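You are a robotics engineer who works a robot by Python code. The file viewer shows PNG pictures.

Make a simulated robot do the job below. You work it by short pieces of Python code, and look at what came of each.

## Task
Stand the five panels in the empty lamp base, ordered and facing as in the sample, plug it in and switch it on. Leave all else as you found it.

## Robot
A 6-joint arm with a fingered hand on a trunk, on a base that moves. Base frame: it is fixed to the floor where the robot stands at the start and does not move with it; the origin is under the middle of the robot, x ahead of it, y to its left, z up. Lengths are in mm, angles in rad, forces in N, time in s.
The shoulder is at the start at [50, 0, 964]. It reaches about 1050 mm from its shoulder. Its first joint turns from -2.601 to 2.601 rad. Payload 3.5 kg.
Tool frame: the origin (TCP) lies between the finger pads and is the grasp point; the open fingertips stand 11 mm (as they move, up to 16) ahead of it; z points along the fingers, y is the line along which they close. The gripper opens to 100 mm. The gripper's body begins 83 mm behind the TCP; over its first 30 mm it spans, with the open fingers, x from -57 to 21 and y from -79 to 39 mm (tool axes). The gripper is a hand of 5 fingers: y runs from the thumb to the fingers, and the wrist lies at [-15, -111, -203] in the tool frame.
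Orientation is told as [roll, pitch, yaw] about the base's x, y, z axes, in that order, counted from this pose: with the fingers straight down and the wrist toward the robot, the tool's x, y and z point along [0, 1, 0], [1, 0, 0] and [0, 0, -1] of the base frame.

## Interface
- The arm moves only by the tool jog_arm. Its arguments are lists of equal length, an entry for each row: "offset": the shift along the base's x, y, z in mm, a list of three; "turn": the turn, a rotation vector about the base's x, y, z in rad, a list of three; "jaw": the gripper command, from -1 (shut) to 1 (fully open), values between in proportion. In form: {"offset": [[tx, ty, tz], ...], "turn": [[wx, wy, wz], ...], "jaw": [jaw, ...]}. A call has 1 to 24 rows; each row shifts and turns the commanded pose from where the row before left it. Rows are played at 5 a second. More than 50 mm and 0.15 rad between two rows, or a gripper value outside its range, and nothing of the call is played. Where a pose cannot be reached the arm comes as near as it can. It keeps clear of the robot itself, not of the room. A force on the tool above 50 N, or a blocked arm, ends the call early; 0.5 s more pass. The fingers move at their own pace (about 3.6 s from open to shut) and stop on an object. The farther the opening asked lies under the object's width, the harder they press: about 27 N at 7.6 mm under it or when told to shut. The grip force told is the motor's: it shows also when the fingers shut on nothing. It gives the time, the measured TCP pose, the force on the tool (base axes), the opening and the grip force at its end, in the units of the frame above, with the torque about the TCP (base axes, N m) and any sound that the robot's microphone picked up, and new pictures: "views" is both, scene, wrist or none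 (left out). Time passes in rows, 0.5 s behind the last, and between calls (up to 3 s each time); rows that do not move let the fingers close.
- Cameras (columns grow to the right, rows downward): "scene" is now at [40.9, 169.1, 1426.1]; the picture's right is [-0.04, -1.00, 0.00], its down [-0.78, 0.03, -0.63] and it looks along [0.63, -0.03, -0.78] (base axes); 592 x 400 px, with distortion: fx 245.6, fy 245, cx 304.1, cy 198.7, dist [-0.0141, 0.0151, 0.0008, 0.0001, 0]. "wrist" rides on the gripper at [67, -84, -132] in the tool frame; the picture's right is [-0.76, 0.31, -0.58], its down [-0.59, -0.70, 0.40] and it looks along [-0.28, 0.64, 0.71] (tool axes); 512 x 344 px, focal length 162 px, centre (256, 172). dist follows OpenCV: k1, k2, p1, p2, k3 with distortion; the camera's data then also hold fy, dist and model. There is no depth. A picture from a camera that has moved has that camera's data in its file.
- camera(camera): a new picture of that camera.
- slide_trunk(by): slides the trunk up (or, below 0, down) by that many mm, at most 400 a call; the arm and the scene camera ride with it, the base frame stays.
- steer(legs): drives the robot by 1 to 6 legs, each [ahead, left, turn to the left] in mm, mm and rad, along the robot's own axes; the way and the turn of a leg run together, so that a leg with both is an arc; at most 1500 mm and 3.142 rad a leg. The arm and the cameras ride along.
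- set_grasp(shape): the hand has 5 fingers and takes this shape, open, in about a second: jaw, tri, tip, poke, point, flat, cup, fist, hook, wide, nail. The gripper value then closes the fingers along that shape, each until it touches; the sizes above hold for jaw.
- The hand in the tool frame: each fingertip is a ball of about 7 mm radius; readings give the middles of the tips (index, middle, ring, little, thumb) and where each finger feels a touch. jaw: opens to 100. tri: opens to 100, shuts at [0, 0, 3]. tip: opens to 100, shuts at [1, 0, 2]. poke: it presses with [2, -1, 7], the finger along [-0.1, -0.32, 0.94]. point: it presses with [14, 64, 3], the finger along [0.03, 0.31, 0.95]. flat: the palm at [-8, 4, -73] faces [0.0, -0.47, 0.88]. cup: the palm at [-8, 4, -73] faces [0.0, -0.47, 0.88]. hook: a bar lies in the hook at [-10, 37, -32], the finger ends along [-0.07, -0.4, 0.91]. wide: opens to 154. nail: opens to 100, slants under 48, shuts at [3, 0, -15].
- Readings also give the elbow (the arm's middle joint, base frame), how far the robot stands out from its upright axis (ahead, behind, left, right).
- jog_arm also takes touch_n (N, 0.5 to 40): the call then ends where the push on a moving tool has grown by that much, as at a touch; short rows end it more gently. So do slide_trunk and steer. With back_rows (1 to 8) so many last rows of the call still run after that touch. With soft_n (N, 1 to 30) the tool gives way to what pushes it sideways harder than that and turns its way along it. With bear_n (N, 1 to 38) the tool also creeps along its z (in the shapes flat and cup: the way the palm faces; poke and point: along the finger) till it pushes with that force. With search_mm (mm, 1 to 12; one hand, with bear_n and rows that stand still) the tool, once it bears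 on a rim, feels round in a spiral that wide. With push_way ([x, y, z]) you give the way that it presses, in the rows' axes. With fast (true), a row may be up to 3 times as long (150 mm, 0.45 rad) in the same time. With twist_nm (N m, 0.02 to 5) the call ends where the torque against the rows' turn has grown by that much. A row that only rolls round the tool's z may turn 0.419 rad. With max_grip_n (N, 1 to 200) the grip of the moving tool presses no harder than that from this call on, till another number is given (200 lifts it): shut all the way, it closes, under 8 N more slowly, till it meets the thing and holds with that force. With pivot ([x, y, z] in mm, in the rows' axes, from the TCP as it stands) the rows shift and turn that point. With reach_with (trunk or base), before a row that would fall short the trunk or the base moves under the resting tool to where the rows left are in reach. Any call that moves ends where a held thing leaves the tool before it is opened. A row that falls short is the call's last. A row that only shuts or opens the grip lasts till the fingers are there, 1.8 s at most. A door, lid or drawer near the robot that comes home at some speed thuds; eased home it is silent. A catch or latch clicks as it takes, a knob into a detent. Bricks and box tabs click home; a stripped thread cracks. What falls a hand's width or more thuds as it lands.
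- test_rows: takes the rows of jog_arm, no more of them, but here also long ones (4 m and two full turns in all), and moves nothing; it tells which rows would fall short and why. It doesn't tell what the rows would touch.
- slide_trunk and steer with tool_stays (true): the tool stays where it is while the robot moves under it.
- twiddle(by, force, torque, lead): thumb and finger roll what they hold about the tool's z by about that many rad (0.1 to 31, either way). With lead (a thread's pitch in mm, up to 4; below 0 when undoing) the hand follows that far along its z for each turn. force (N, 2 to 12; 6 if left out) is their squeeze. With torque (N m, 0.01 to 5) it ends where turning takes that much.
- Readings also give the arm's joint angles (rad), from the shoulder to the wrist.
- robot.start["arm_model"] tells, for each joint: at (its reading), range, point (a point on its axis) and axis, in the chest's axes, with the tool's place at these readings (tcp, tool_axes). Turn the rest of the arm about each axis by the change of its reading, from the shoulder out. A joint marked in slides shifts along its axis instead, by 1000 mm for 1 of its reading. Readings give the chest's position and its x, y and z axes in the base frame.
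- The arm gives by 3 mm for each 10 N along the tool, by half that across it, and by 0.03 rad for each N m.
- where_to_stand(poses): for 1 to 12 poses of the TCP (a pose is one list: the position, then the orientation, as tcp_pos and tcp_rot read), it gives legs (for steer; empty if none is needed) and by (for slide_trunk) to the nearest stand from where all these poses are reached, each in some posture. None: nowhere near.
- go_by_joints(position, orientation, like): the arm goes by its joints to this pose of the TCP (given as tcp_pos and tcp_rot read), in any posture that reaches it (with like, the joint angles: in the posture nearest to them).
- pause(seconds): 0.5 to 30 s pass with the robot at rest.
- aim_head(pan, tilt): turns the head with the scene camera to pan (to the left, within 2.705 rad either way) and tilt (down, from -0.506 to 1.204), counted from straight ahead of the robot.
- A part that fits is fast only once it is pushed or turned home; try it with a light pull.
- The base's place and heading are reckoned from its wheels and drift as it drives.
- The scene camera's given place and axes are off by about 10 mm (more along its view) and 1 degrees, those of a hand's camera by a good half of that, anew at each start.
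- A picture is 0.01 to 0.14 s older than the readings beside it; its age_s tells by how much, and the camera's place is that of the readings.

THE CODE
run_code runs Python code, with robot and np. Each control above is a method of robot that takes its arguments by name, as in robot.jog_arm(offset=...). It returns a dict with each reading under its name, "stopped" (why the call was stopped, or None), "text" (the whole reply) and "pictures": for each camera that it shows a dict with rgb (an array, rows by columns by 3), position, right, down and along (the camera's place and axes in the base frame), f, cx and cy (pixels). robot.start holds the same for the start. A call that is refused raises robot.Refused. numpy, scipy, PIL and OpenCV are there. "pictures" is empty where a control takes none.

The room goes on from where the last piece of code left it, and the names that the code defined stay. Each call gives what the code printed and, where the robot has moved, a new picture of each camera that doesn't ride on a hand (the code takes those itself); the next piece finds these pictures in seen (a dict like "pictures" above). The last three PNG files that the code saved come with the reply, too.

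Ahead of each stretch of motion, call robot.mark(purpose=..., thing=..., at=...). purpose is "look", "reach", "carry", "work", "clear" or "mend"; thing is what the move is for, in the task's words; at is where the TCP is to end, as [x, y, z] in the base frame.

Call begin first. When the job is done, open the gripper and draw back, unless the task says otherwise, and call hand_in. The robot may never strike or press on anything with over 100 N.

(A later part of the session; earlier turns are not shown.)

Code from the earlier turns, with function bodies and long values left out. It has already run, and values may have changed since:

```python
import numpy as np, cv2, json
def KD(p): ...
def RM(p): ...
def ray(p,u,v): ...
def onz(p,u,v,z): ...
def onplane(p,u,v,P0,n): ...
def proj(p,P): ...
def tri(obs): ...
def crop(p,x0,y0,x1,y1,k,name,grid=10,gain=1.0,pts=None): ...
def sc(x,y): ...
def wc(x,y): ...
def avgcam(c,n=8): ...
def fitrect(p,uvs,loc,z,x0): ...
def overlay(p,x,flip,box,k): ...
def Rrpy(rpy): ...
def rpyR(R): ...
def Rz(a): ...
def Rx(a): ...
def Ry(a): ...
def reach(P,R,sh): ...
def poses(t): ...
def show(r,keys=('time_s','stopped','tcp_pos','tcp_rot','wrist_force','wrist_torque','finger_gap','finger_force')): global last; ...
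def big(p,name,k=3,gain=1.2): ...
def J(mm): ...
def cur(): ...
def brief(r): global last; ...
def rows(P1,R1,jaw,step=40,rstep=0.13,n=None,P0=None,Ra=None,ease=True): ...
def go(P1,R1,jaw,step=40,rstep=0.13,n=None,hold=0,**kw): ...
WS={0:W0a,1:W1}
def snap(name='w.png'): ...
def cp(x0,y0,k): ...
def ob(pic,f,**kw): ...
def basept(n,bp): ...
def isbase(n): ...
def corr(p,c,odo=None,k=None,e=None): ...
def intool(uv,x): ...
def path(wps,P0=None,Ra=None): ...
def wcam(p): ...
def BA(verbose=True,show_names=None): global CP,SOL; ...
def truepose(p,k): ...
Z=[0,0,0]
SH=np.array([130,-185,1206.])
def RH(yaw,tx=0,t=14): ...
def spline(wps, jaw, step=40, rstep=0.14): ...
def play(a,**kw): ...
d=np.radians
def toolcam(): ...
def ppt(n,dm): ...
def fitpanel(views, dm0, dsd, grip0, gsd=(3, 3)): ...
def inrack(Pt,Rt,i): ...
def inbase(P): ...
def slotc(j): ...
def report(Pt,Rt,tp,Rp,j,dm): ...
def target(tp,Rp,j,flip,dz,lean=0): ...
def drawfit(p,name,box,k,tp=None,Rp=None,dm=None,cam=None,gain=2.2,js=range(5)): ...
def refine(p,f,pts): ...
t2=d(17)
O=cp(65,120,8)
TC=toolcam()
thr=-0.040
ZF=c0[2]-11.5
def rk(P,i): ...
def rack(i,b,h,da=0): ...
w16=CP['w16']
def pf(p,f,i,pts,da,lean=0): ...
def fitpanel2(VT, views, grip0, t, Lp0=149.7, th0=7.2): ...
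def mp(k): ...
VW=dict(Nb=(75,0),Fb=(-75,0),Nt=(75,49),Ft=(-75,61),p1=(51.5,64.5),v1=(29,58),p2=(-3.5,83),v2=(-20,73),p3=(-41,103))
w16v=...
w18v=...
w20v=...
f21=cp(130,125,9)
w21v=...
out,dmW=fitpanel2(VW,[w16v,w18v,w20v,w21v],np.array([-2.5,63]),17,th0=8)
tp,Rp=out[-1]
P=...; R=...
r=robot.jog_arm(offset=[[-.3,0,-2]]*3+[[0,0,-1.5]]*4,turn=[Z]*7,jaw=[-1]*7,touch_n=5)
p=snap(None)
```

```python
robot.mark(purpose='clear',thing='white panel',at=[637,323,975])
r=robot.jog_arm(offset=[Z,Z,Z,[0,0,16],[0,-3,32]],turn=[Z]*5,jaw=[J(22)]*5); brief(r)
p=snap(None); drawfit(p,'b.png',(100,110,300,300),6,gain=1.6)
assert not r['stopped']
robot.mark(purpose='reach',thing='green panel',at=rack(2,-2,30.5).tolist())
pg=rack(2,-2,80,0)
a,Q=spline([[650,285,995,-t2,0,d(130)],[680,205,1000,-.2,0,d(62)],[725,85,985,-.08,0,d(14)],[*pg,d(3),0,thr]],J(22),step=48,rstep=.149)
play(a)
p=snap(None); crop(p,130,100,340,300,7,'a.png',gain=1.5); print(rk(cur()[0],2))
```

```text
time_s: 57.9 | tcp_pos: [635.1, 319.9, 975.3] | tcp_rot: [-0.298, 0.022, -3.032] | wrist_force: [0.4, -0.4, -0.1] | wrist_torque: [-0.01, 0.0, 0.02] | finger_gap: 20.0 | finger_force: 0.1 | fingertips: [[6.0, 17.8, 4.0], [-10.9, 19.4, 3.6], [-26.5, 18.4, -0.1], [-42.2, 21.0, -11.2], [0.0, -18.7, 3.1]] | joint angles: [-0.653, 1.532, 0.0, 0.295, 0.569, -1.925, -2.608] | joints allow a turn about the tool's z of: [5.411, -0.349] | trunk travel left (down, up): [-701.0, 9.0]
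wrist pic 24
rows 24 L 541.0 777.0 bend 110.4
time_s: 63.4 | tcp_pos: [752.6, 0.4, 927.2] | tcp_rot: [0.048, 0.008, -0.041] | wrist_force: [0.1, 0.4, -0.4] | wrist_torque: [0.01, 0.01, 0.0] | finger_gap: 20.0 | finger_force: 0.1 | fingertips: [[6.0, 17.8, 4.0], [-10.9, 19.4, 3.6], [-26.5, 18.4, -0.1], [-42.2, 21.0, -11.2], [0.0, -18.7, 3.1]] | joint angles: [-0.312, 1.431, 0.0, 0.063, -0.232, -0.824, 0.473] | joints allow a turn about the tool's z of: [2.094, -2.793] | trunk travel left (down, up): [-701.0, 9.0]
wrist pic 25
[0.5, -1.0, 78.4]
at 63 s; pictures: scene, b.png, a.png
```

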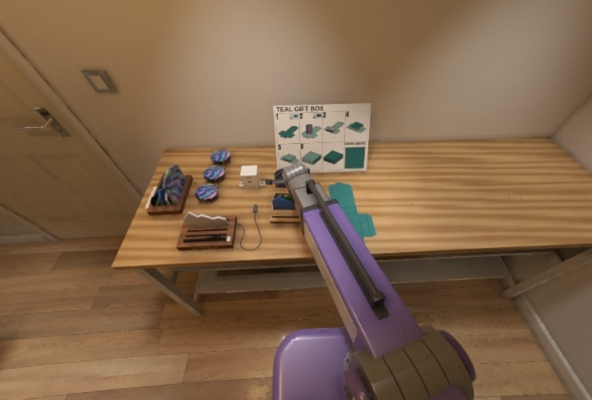

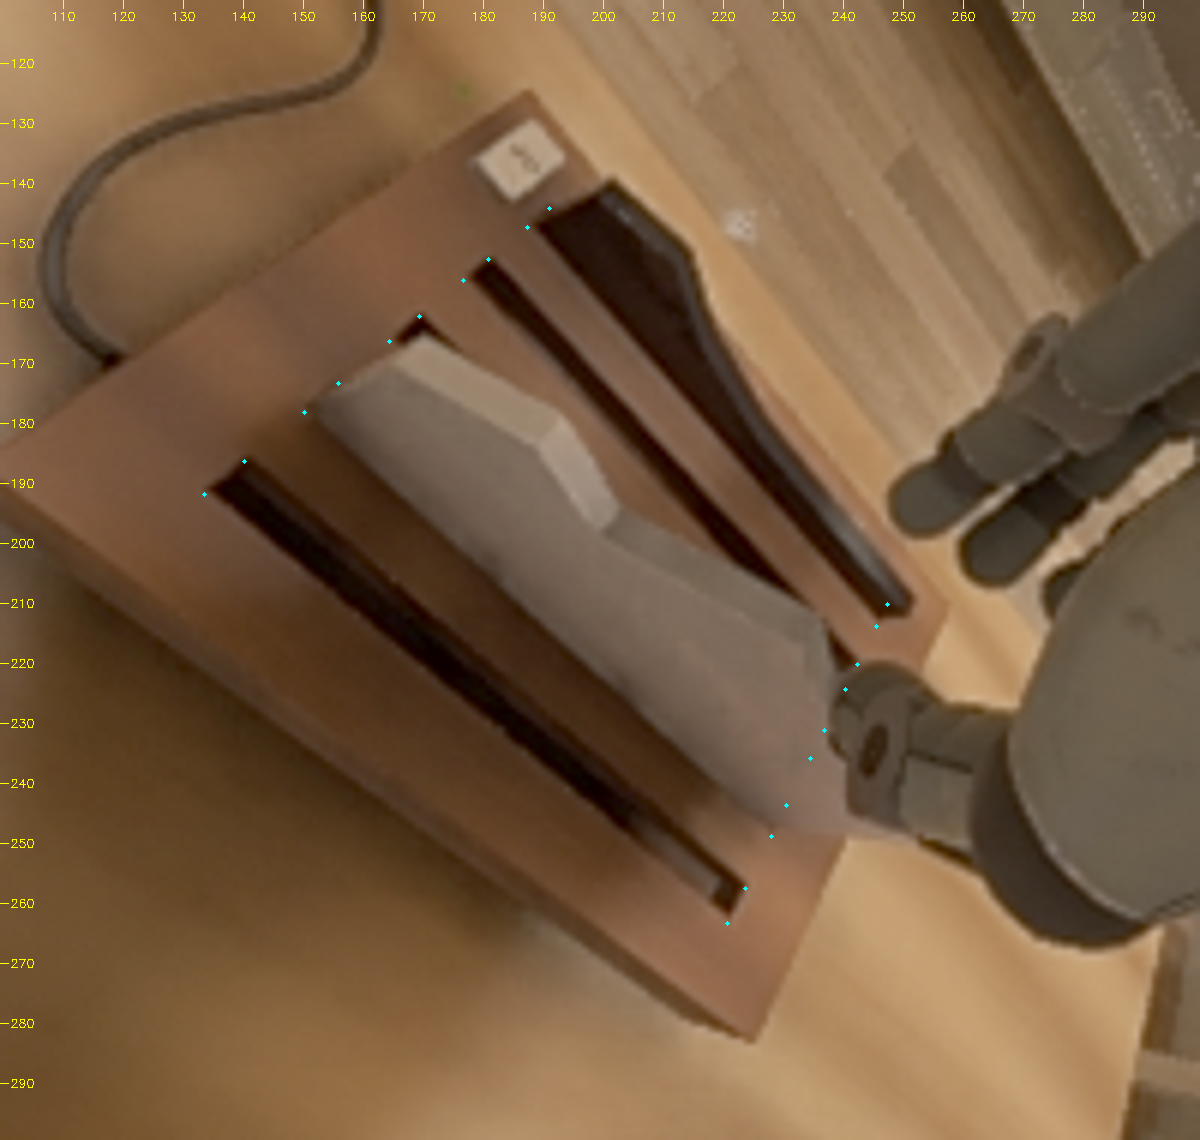

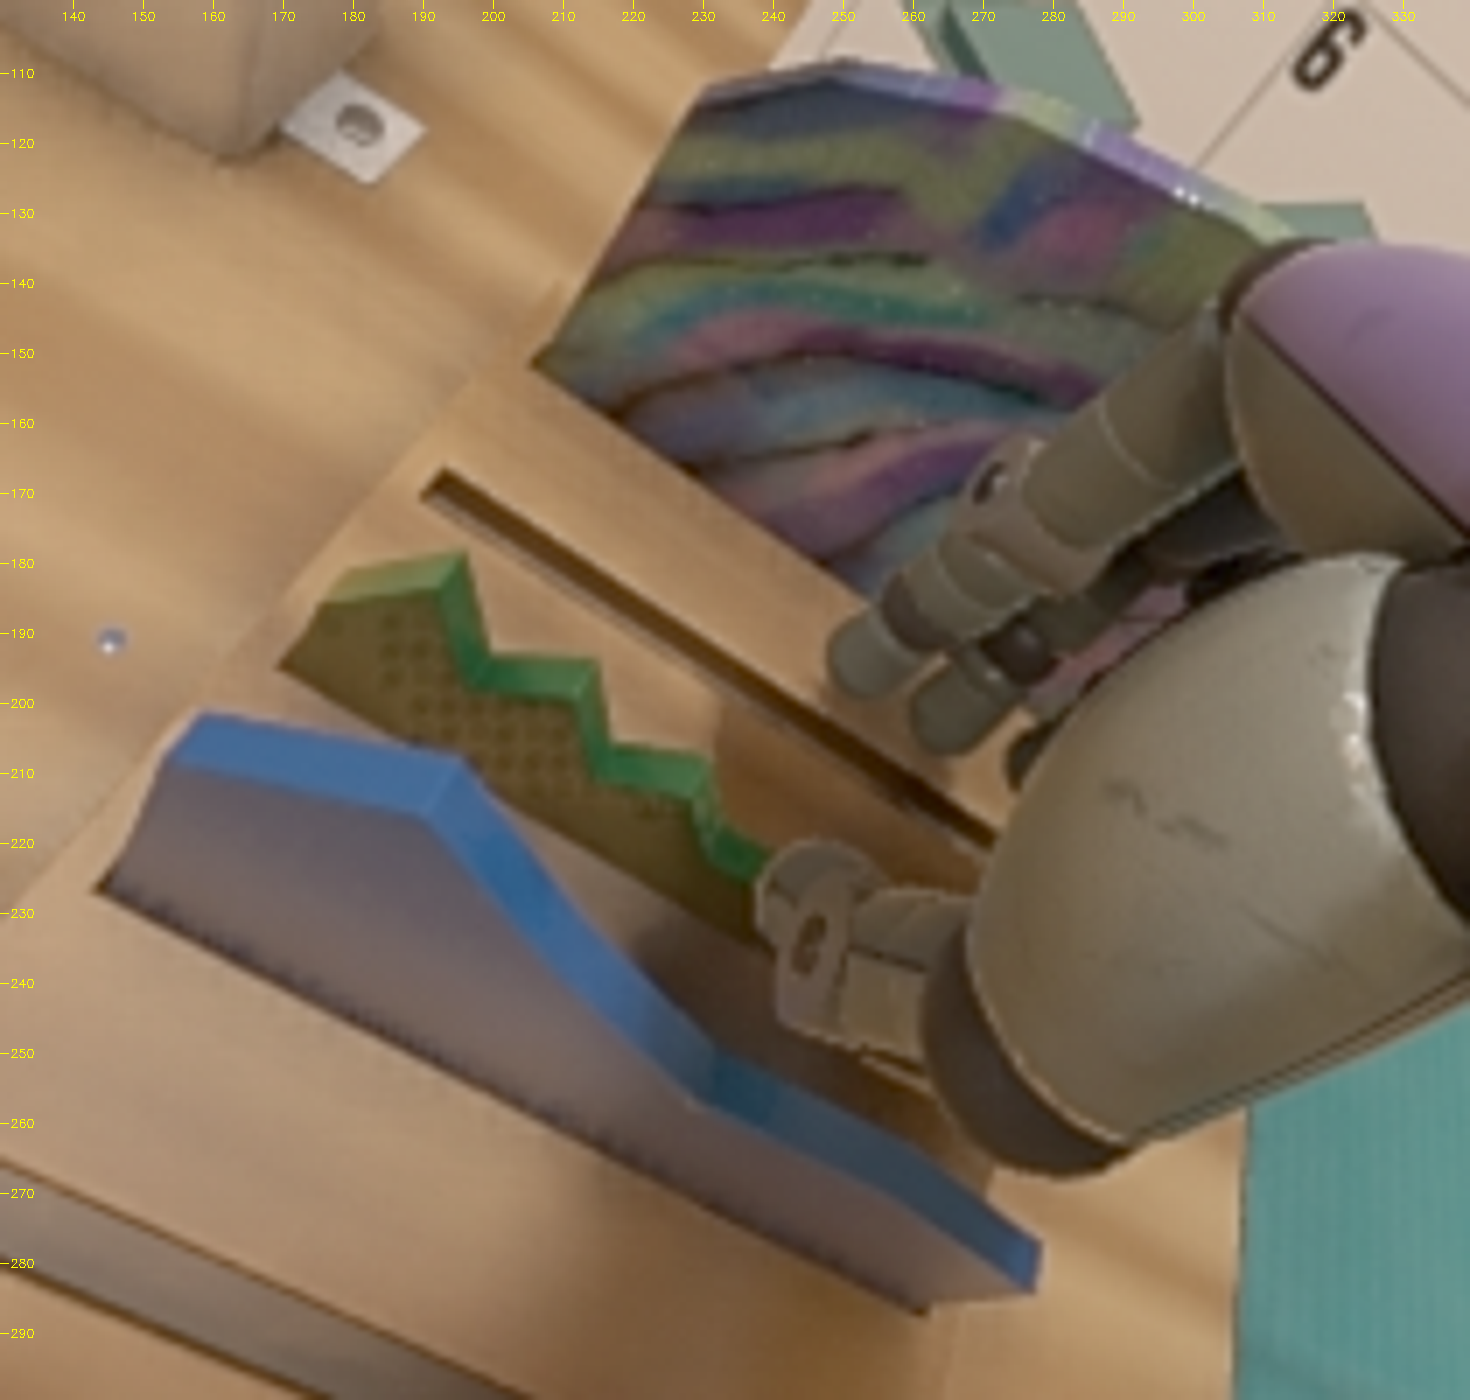

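```python
f25=cp(130,100,7)
P25,R25=refine(WS[25],f25,dict(blueLb=(92,890),greenLb=(276,667),whiteLb=(417,497),skyLb=(526,364),blueRb=(930,1322),vio=(111,640),screwR=(360,126),tabRa=(368,188),tabRb=(430,128)))
def camat(P,R):
    q=dict(TC); q['position']=P+R@TC['position']
    for k in ('right','down','along'): q[k]=R@TC[k]
    return q
w25=camat(P25,R25); print(rk(P25,2))
for a_,b_ in [((300,921),(162,762)),((367,843),(203,709)),((718,1023),(424,817)),((770,932),(461,757)),((950,1286),(700,1105)),((982,1215),(720,1047)),((1291,1459),(1035,1296)),((1304,1396),(1044,1242))]:
    X,e=tri([(w16,*O(*a_)),(w25,*f25(*b_))]); print(rk(X,1),e)
for q,h in [((162,762),59.5),((203,709),59.5),((424,817),81.5),((461,757),81.5)]: print(rk(onz(w25,*f25(*q),ZF+h),1))
print(rk(SOL['blueLt'],1),rk(SOL['bluepk'],1))
```

```text
refine [ 0.436  0.659 -1.07   0.001 -0.003  0.004] rms px 0.34
[0.9, -0.4, 77.3]
[3.0, 74.6, 59.0] [array([ 0.2, -0.1]), array([-0.1,  0.1])]
[10.1, 74.9, 59.0] [array([ 0.3, -0.2]), array([-0.2,  0.2])]
[4.9, 48.2, 82.1] [array([-0.,  0.]), array([ 0., -0.])]
[13.1, 48.2, 80.5] [array([-0.2,  0.2]), array([ 0.2, -0.2])]
[1.9, -9.4, 41.9] [array([-0.2,  0.2]), array([ 0.1, -0.1])]
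[9.3, -8.2, 43.7] [array([-0.1,  0.1]), array([ 0.1, -0.1])]
[0.0, -71.2, 44.5] [array([-0.2,  0.3]), array([ 0.2, -0.3])]
[7.7, -72.4, 42.5] [array([-0.1,  0.2]), array([ 0.1, -0.2])]
[3.0, 74.5, 59.5]
[10.2, 74.8, 59.5]
[5.1, 48.2, 81.5]
[12.5, 48.4, 81.5]
[-4.5, 74.6, 59.4] [3.2, 46.5, 78.3]
at 63 s; pictures: none, as the robot has not moved
```

```python
Rg_=RH(thr,0,-3); j=J(26)
r=robot.jog_arm(**path([(rack(2,-5,48,3),Rg_,j,dict(n=3)),(rack(2,-5,45.5,-5.5),Rg_,j,dict(n=2)),(rack(2,-5,45.5,-5.5),Rg_,j,dict(n=1)),(rack(2,-3,42,7),Rg_,j,dict(n=2)),(rack(2,-2,30.5,7),Rg_,j,dict(n=4,ease=False))],P25,R25),touch_n=4); brief(r)
print(rk(cur()[0],2))
p=snap(None); crop(p,150,130,350,310,7,'a.png',gain=1.6)
```

```text
time_s: 66.8 | tcp_pos: [757.7, -1.4, 882.2] | tcp_rot: [0.054, -0.002, -0.047] | wrist_force: [-0.7, 0.2, 1.1] | wrist_torque: [0.01, 0.0, 0.02] | finger_gap: 22.7 | finger_force: 0.0 | fingertips: [[6.4, 19.4, 4.9], [-11.1, 19.9, 4.2], [-27.2, 19.9, 0.0], [-42.3, 23.4, -11.0], [0.4, -19.6, 3.6]] | joint angles: [-0.307, 1.349, 0.0, 0.073, -0.253, -0.733, 0.508] | joints allow a turn about the tool's z of: [2.443, -3.142] | trunk travel left (down, up): [-701.0, 9.0]
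[5.6, -2.6, 33.4]
wrist pic 26
at 67 s; pictures: scene, a.png
```

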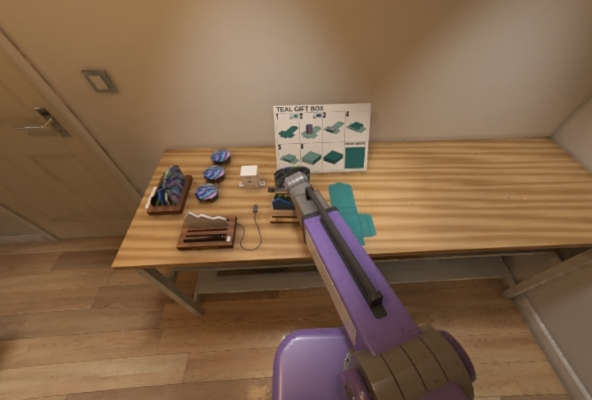

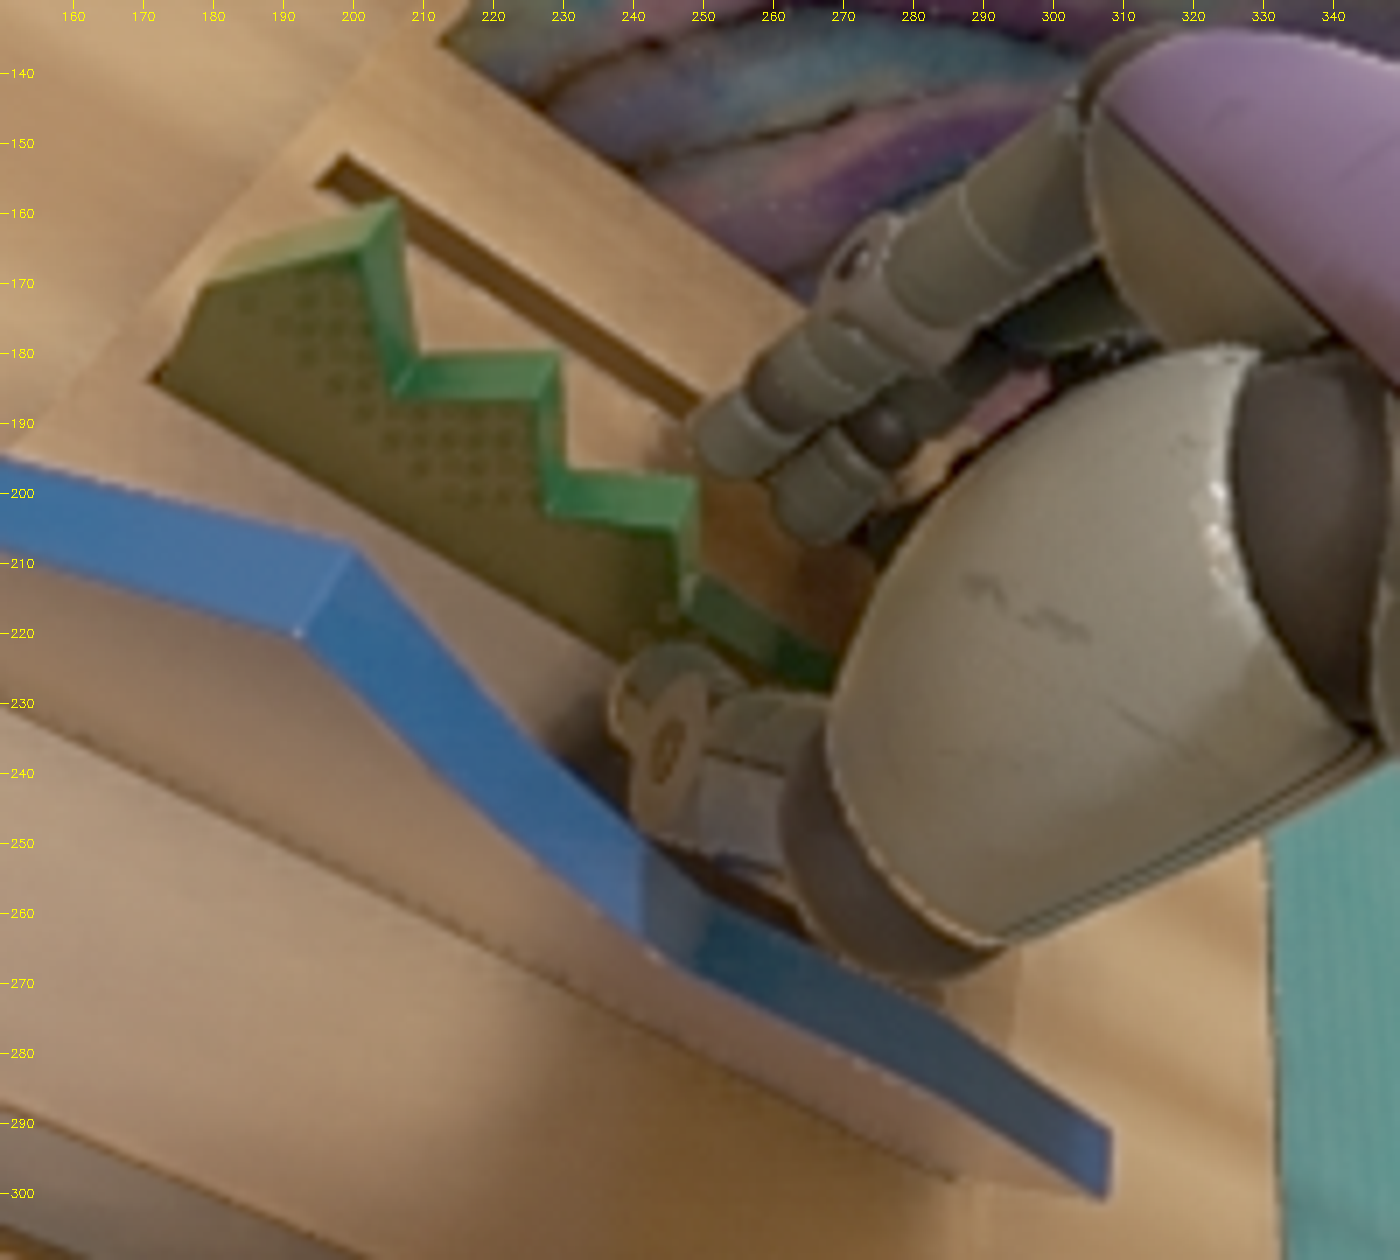

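```python
f26=cp(150,130,7)
P26,R26=refine(WS[26],f26,dict(greenLb=(144,380),whiteLb=(311,186),skyLb=(437,41),gt1b=(398,197),gt2b=(561,351),gt3b=(698,476)))
k=rk(P26,2); print(k)
dz=float(np.clip(29.5-k[2],-4,0)); 
r=robot.jog_arm(offset=[[0,0,dz],[-2.5,0,0],[-2.5,0,0],Z,Z],turn=[Z]*5,jaw=[J(24),-1,-1,-1,-1],max_grip_n=16); brief(r)
print(rk(cur()[0],2))
p=snap(None); crop(p,150,130,350,310,7,'a.png',gain=1.6)
```

```text
refine [0.337 0.679 0.28  0.001 0.    0.001] rms px 0.37
[5.9, -1.9, 33.7]
time_s: 68.3 | tcp_pos: [752.2, -0.9, 876.0] | tcp_rot: [0.054, -0.002, -0.047] | wrist_force: [0.8, -0.6, 0.5] | mean force: [0.15, -0.15, 0.35] | wrist_torque: [-0.01, 0.01, 0.06] | finger_gap: 11.9 | finger_force: 14.7 | fingertips: [[5.4, 10.8, 2.7], [-10.9, 9.0, 3.9], [-28.3, 8.3, 0.5], [-42.9, 8.1, -12.1], [-0.1, -12.1, 2.1]] | touch: [-, [-10.1, 3.5, 4.0], [-27.9, 2.9, 1.0], -, [0.1, -4.9, 1.8]] | joint angles: [-0.309, 1.337, 0.0, 0.07, -0.258, -0.723, 0.513] | joints allow a turn about the tool's z of: [2.443, -3.142] | trunk travel left (down, up): [-701.0, 9.0]
[0.1, -2.3, 27.2]
wrist pic 27
at 68 s; pictures: scene, a.png
```

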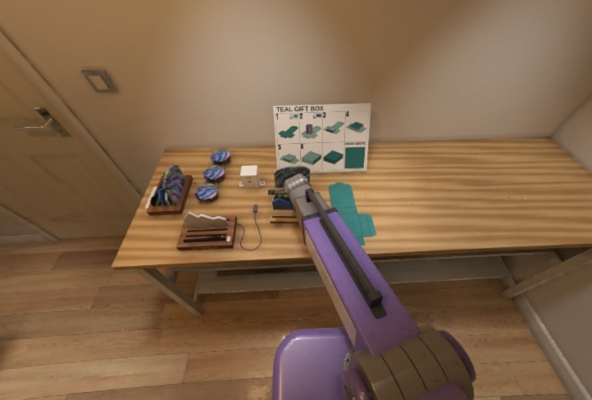

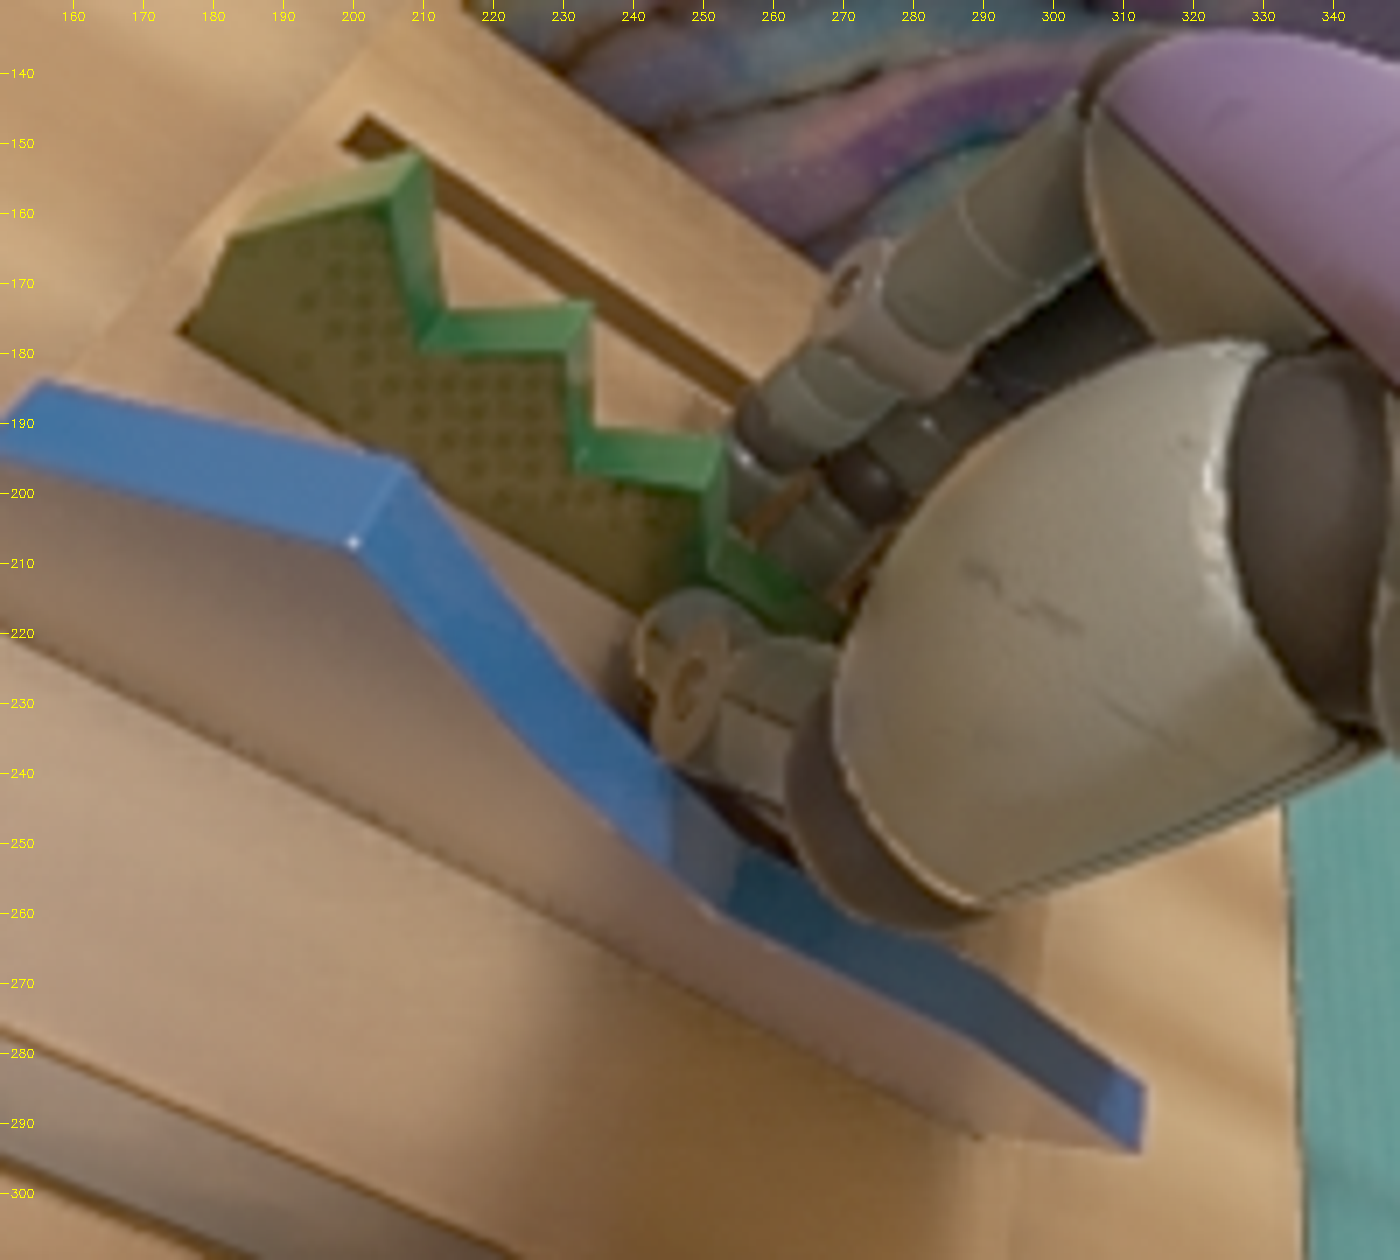

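```python
robot.mark(purpose='carry',thing='green panel',at=[592,318,888])
r=robot.jog_arm(offset=[Z,[0,0,4],[0,0,6],[0,0,9],[1,0,18],[1,0,22]],turn=[Z]*6,jaw=[-1]*6); brief(r)
p=snap(None); crop(p,140,130,340,310,7,'a.png',gain=1.6)
```

```text
time_s: 70.1 | tcp_pos: [754.3, -1.5, 935.0] | tcp_rot: [0.05, -0.003, -0.045] | wrist_force: [-0.5, 0.0, -0.9] | wrist_torque: [-0.04, -0.01, 0.0] | finger_gap: 5.1 | finger_force: 15.7 | fingertips: [[5.4, 10.8, 2.7], [-10.9, 6.8, 3.7], [-26.8, 6.0, -1.3], [-42.9, 8.1, -12.1], [2.2, -7.6, 2.6]] | touch: [[7.3, 5.6, 2.2], [-9.9, 3.1, 2.7], [-26.3, 1.1, -1.2], -, [0.8, -2.5, 2.5]] | joint angles: [-0.309, 1.445, 0.0, 0.061, -0.23, -0.827, 0.475] | joints allow a turn about the tool's z of: [2.094, -2.793] | trunk travel left (down, up): [-701.0, 9.0]
wrist pic 28
at 70 s; pictures: scene, a.png
```

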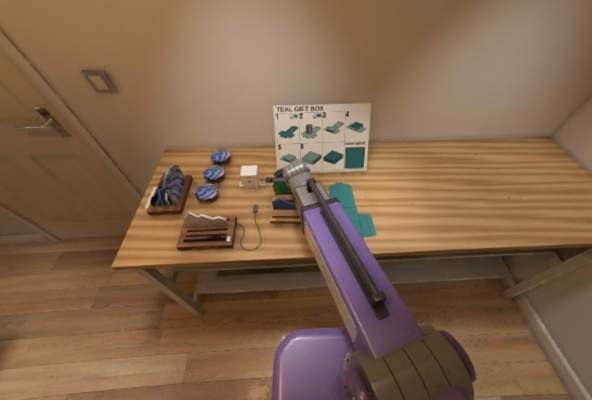

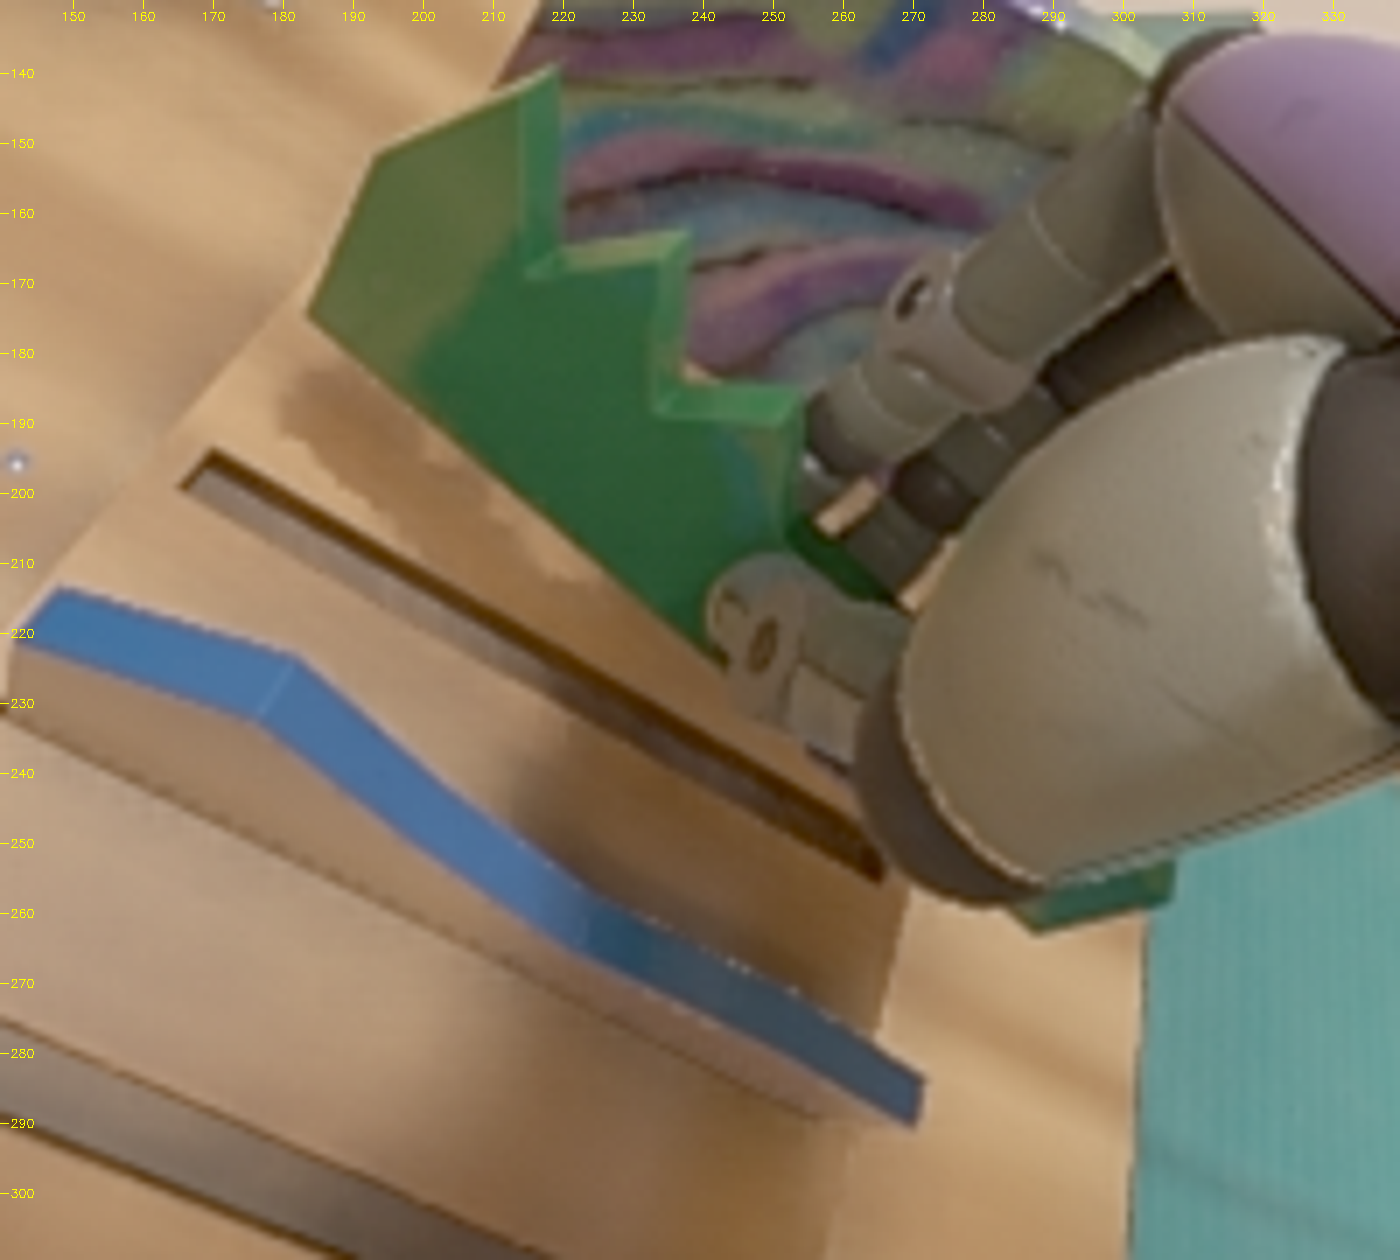

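```python
VG=dict(Nb=(75,0),Fb=(-75,0),Nt=(75,38.5),Ft=(-75,30),p1=(61.6,64.8),v1=(49.8,41.8),p2=(37.8,59),v2=(25.7,37.4),p3=(14,50.8),v3=(1.8,34))
g16=dict(f=O,rack=(*truepose(WS[16],'w16'),2),pts=dict(Ntt=(497,654),p1t=(721,677),v1t=(715,773),p2t=(871,808),v2t=(857,882),p3t=(984,914),v3t=(984,972),Ftt=(1309,1188),Ntf=(560,601),p1f=(768,622),v1f=(752,724),p2f=(913,750),v2f=(890,832),p3f=(1019,862),Ftf=(1326,1143)))
g27=dict(f=f26,y=-.8,rack=(*mp(27),2),pts=dict(Ntt=(225,240),p1t=(387,203),p1f=(426,149),v1t=(413,350),v1f=(441,310),p2t=(565,353),p2f=(592,300),v2t=(572,475),v2f=(594,426),p3t=(703,493),p3f=(722,436)))
f28=cp(140,130,7)
g28=dict(f=f28,y=1.2,pts=dict(Nbt=(304,318),Ntt=(373,155),p1f=(560,62),v1t=(522,280),p2t=(664,268),p2f=(692,229),v2t=(651,416),p3t=(783,426),p3f=(803,384),Fbt=(1038,937),Ftt=(1172,904),Nbt_Fbt=(600,566)))
out,dmG=fitpanel2(VG,[g16,g27,g28],np.array([-1.5,25]),-3,th0=8)
tp,Rp=out[-1]
Pg,Rg=target(tp,Rp,1,0,26,lean=-.04); print(Pg,rpyR(Rg),reach(Pg,Rg,SH))
```

```text
L,th,grip [149.569   7.743  -1.849  26.1  ] V [ 75.   -0.  -75.    0.   75.   39.3 -75.   29.   61.8  65.1  50.   40.9  37.7  59.2  25.7  36.7  14.1  51.1   1.9  34.2] rms 0.76 [((0, 'Ntt'), np.float64(3.2)), ((0, 'v1t'), np.float64(-2.2)), ((2, 'p2t'), np.float64(-2.1))]
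 t [ 34.956 -35.919 107.068] rot deg [ 6.552 19.826 -1.319] sd [0.29 0.46 0.9 ] [0.61 0.24 0.23]
 t [ 0.754 -0.183 28.737] rot deg [-2.214 -0.074 -0.285] sd [0.33 0.6  0.69] [0.78 0.25 0.33]
 t [-0.094 -1.311 28.499] rot deg [ 5.218 -3.446 11.265] sd [0.27 0.33 0.55] [0.58 0.31 0.29]
[590.626 316.834 925.38 ] [ 0.096 -0.136  0.213] (np.float64(560.099566753474), np.float64(0.7987595961425299))
at 70 s; pictures: none, as the robot has not moved
```

```python
e=rpyR(Rg)
a,Q=spline([[748,25,978,.06,-.02,0.],[625,150,975,.08,-.08,.12],[590,275,958,*e],[Pg[0],Pg[1],Pg[2]+8,*e]],-1,step=42)
play(a)
p=snap(None); drawfit(p,'a.png',(130,100,340,310),7,tp=None,gain=1.7)
```

```text
rows 11 L 473.0 559.0 bend 50.1
time_s: 71.6 | tcp_pos: [660.8, 111.4, 979.5] | tcp_rot: [0.075, -0.06, 0.086] | wrist_force: [-0.6, -0.2, 0.0] | wrist_torque: [-0.04, -0.02, -0.02] | finger_gap: 3.5 | finger_force: 15.3 | fingertips: [[6.2, 8.9, 4.1], [-10.9, 6.8, 3.7], [-27.9, 6.3, -0.3], [-42.9, 8.1, -12.1], [1.0, -9.0, 1.9]] | touch: [[6.0, 4.5, 2.1], [-9.5, 2.3, 3.1], [-27.3, 0.1, -1.4], -, [-0.1, -3.6, 1.7]] | joint angles: [-0.559, 1.504, 0.0, 0.003, -0.323, -0.859, 0.625] | out of reach, approached as far as the arm can: row 5 (row 5: joint 3 at its end (1 is at the shoulder); short by 8.0 mm and 0.0 rad) | joints allow a turn about the tool's z of: [2.094, 0.0] | trunk travel left (down, up): [-701.0, 9.0]
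wrist pic 29
at 72 s; pictures: scene, a.png
```

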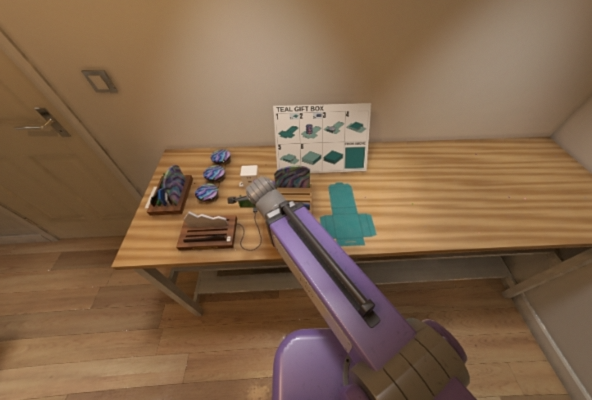

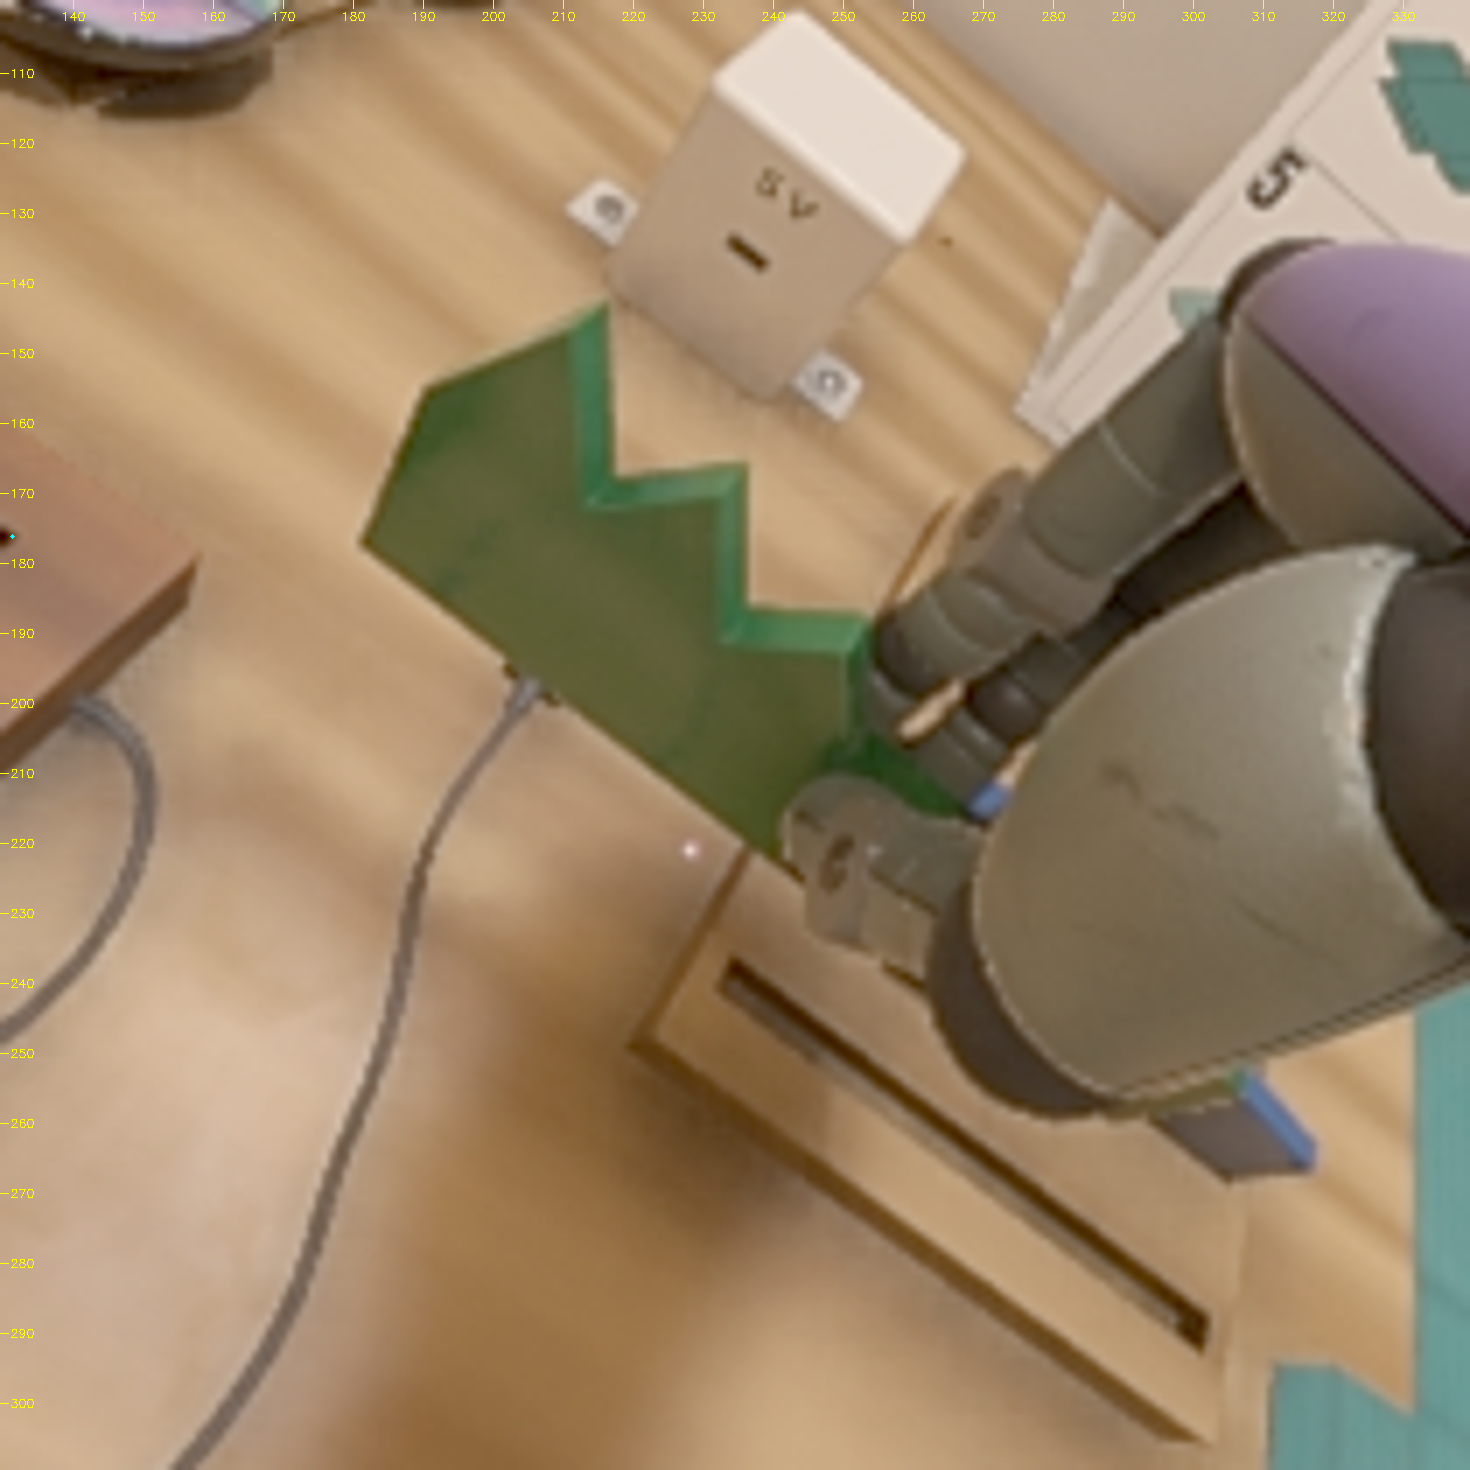

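```python
g29=dict(f=f25,y=.2,pts=dict(Nbt=(358,545),Ntt=(425,388),p1f=(608,300),v1t=(583,511),p2t=(719,498),p2f=(749,461),v2t=(715,644),p3t=(846,655),p3f=(868,614),Fbt_Ftt=(1180,1111),Nbt_Fbt=(650,772)))
out,dmG=fitpanel2(VG,[g16,g27,g28,g29],np.array([-1.5,25]),-3,th0=8)
tp,Rp=out[-1]
Pg,Rg=target(tp,Rp,1,0,32,lean=-.06); e=rpyR(Rg); print(Pg,e)
a,Q=spline([[645,172,979,.08,-.07,.1],[595,245,968,*e],[*Pg,*e]],-1,step=40)
play(a)
p=snap(None); drawfit(p,'a.png',(130,100,340,310),7,tp=None,gain=1.7)
```

```text
L,th,grip [149.516   7.731  -1.785  26.516] V [ 75.    0.  -75.    0.   75.   39.6 -75.   29.   61.8  65.1  50.   40.9  37.7  59.2  25.8  36.7  14.   51.1   1.9  34.2] rms 0.74 [((0, 'Ntt'), np.float64(3.5)), ((0, 'v1t'), np.float64(-2.2)), ((2, 'p2t'), np.float64(-2.1))]
 t [ 34.956 -36.041 107.036] rot deg [ 6.707 19.842 -1.393] sd [0.29 0.45 0.89] [0.59 0.24 0.23]
 t [ 0.702 -0.239 28.973] rot deg [-1.93  -0.076 -0.347] sd [0.32 0.57 0.66] [0.74 0.25 0.32]
 t [-0.135 -1.321 28.617] rot deg [ 5.348 -3.485 11.281] sd [0.27 0.33 0.53] [0.57 0.3  0.28]
 t [-0.563 -1.288 29.511] rot deg [ 3.548 -3.076  8.431] sd [0.31 0.34 0.68] [0.57 0.36 0.3 ]
[590.546 317.405 932.453] [ 0.093 -0.125  0.164]
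rows 7 L 485.0 564.0 bend 50.5
time_s: 73.5 | tcp_pos: [589.4, 316.2, 930.1] | tcp_rot: [0.093, -0.122, 0.165] | wrist_force: [-0.5, -1.0, -1.1] | wrist_torque: [0.0, 0.02, 0.0] | finger_gap: 3.2 | finger_force: 16.1 | fingertips: [[6.2, 8.9, 4.1], [-11.2, 7.2, 4.3], [-27.7, 7.1, -0.5], [-42.9, 8.1, -12.1], [0.7, -9.2, 2.4]] | touch: [[7.2, 5.1, 1.0], [-8.9, 3.1, 3.3], [-27.4, 1.2, 0.4], -, [0.0, -3.1, 1.9]] | joint angles: [-0.932, 1.41, 0.0, 0.082, -0.607, -0.85, 1.07] | joints allow a turn about the tool's z of: [2.269, -3.665] | trunk travel left (down, up): [-701.0, 9.0]
wrist pic 30
at 74 s; pictures: scene, a.png
```

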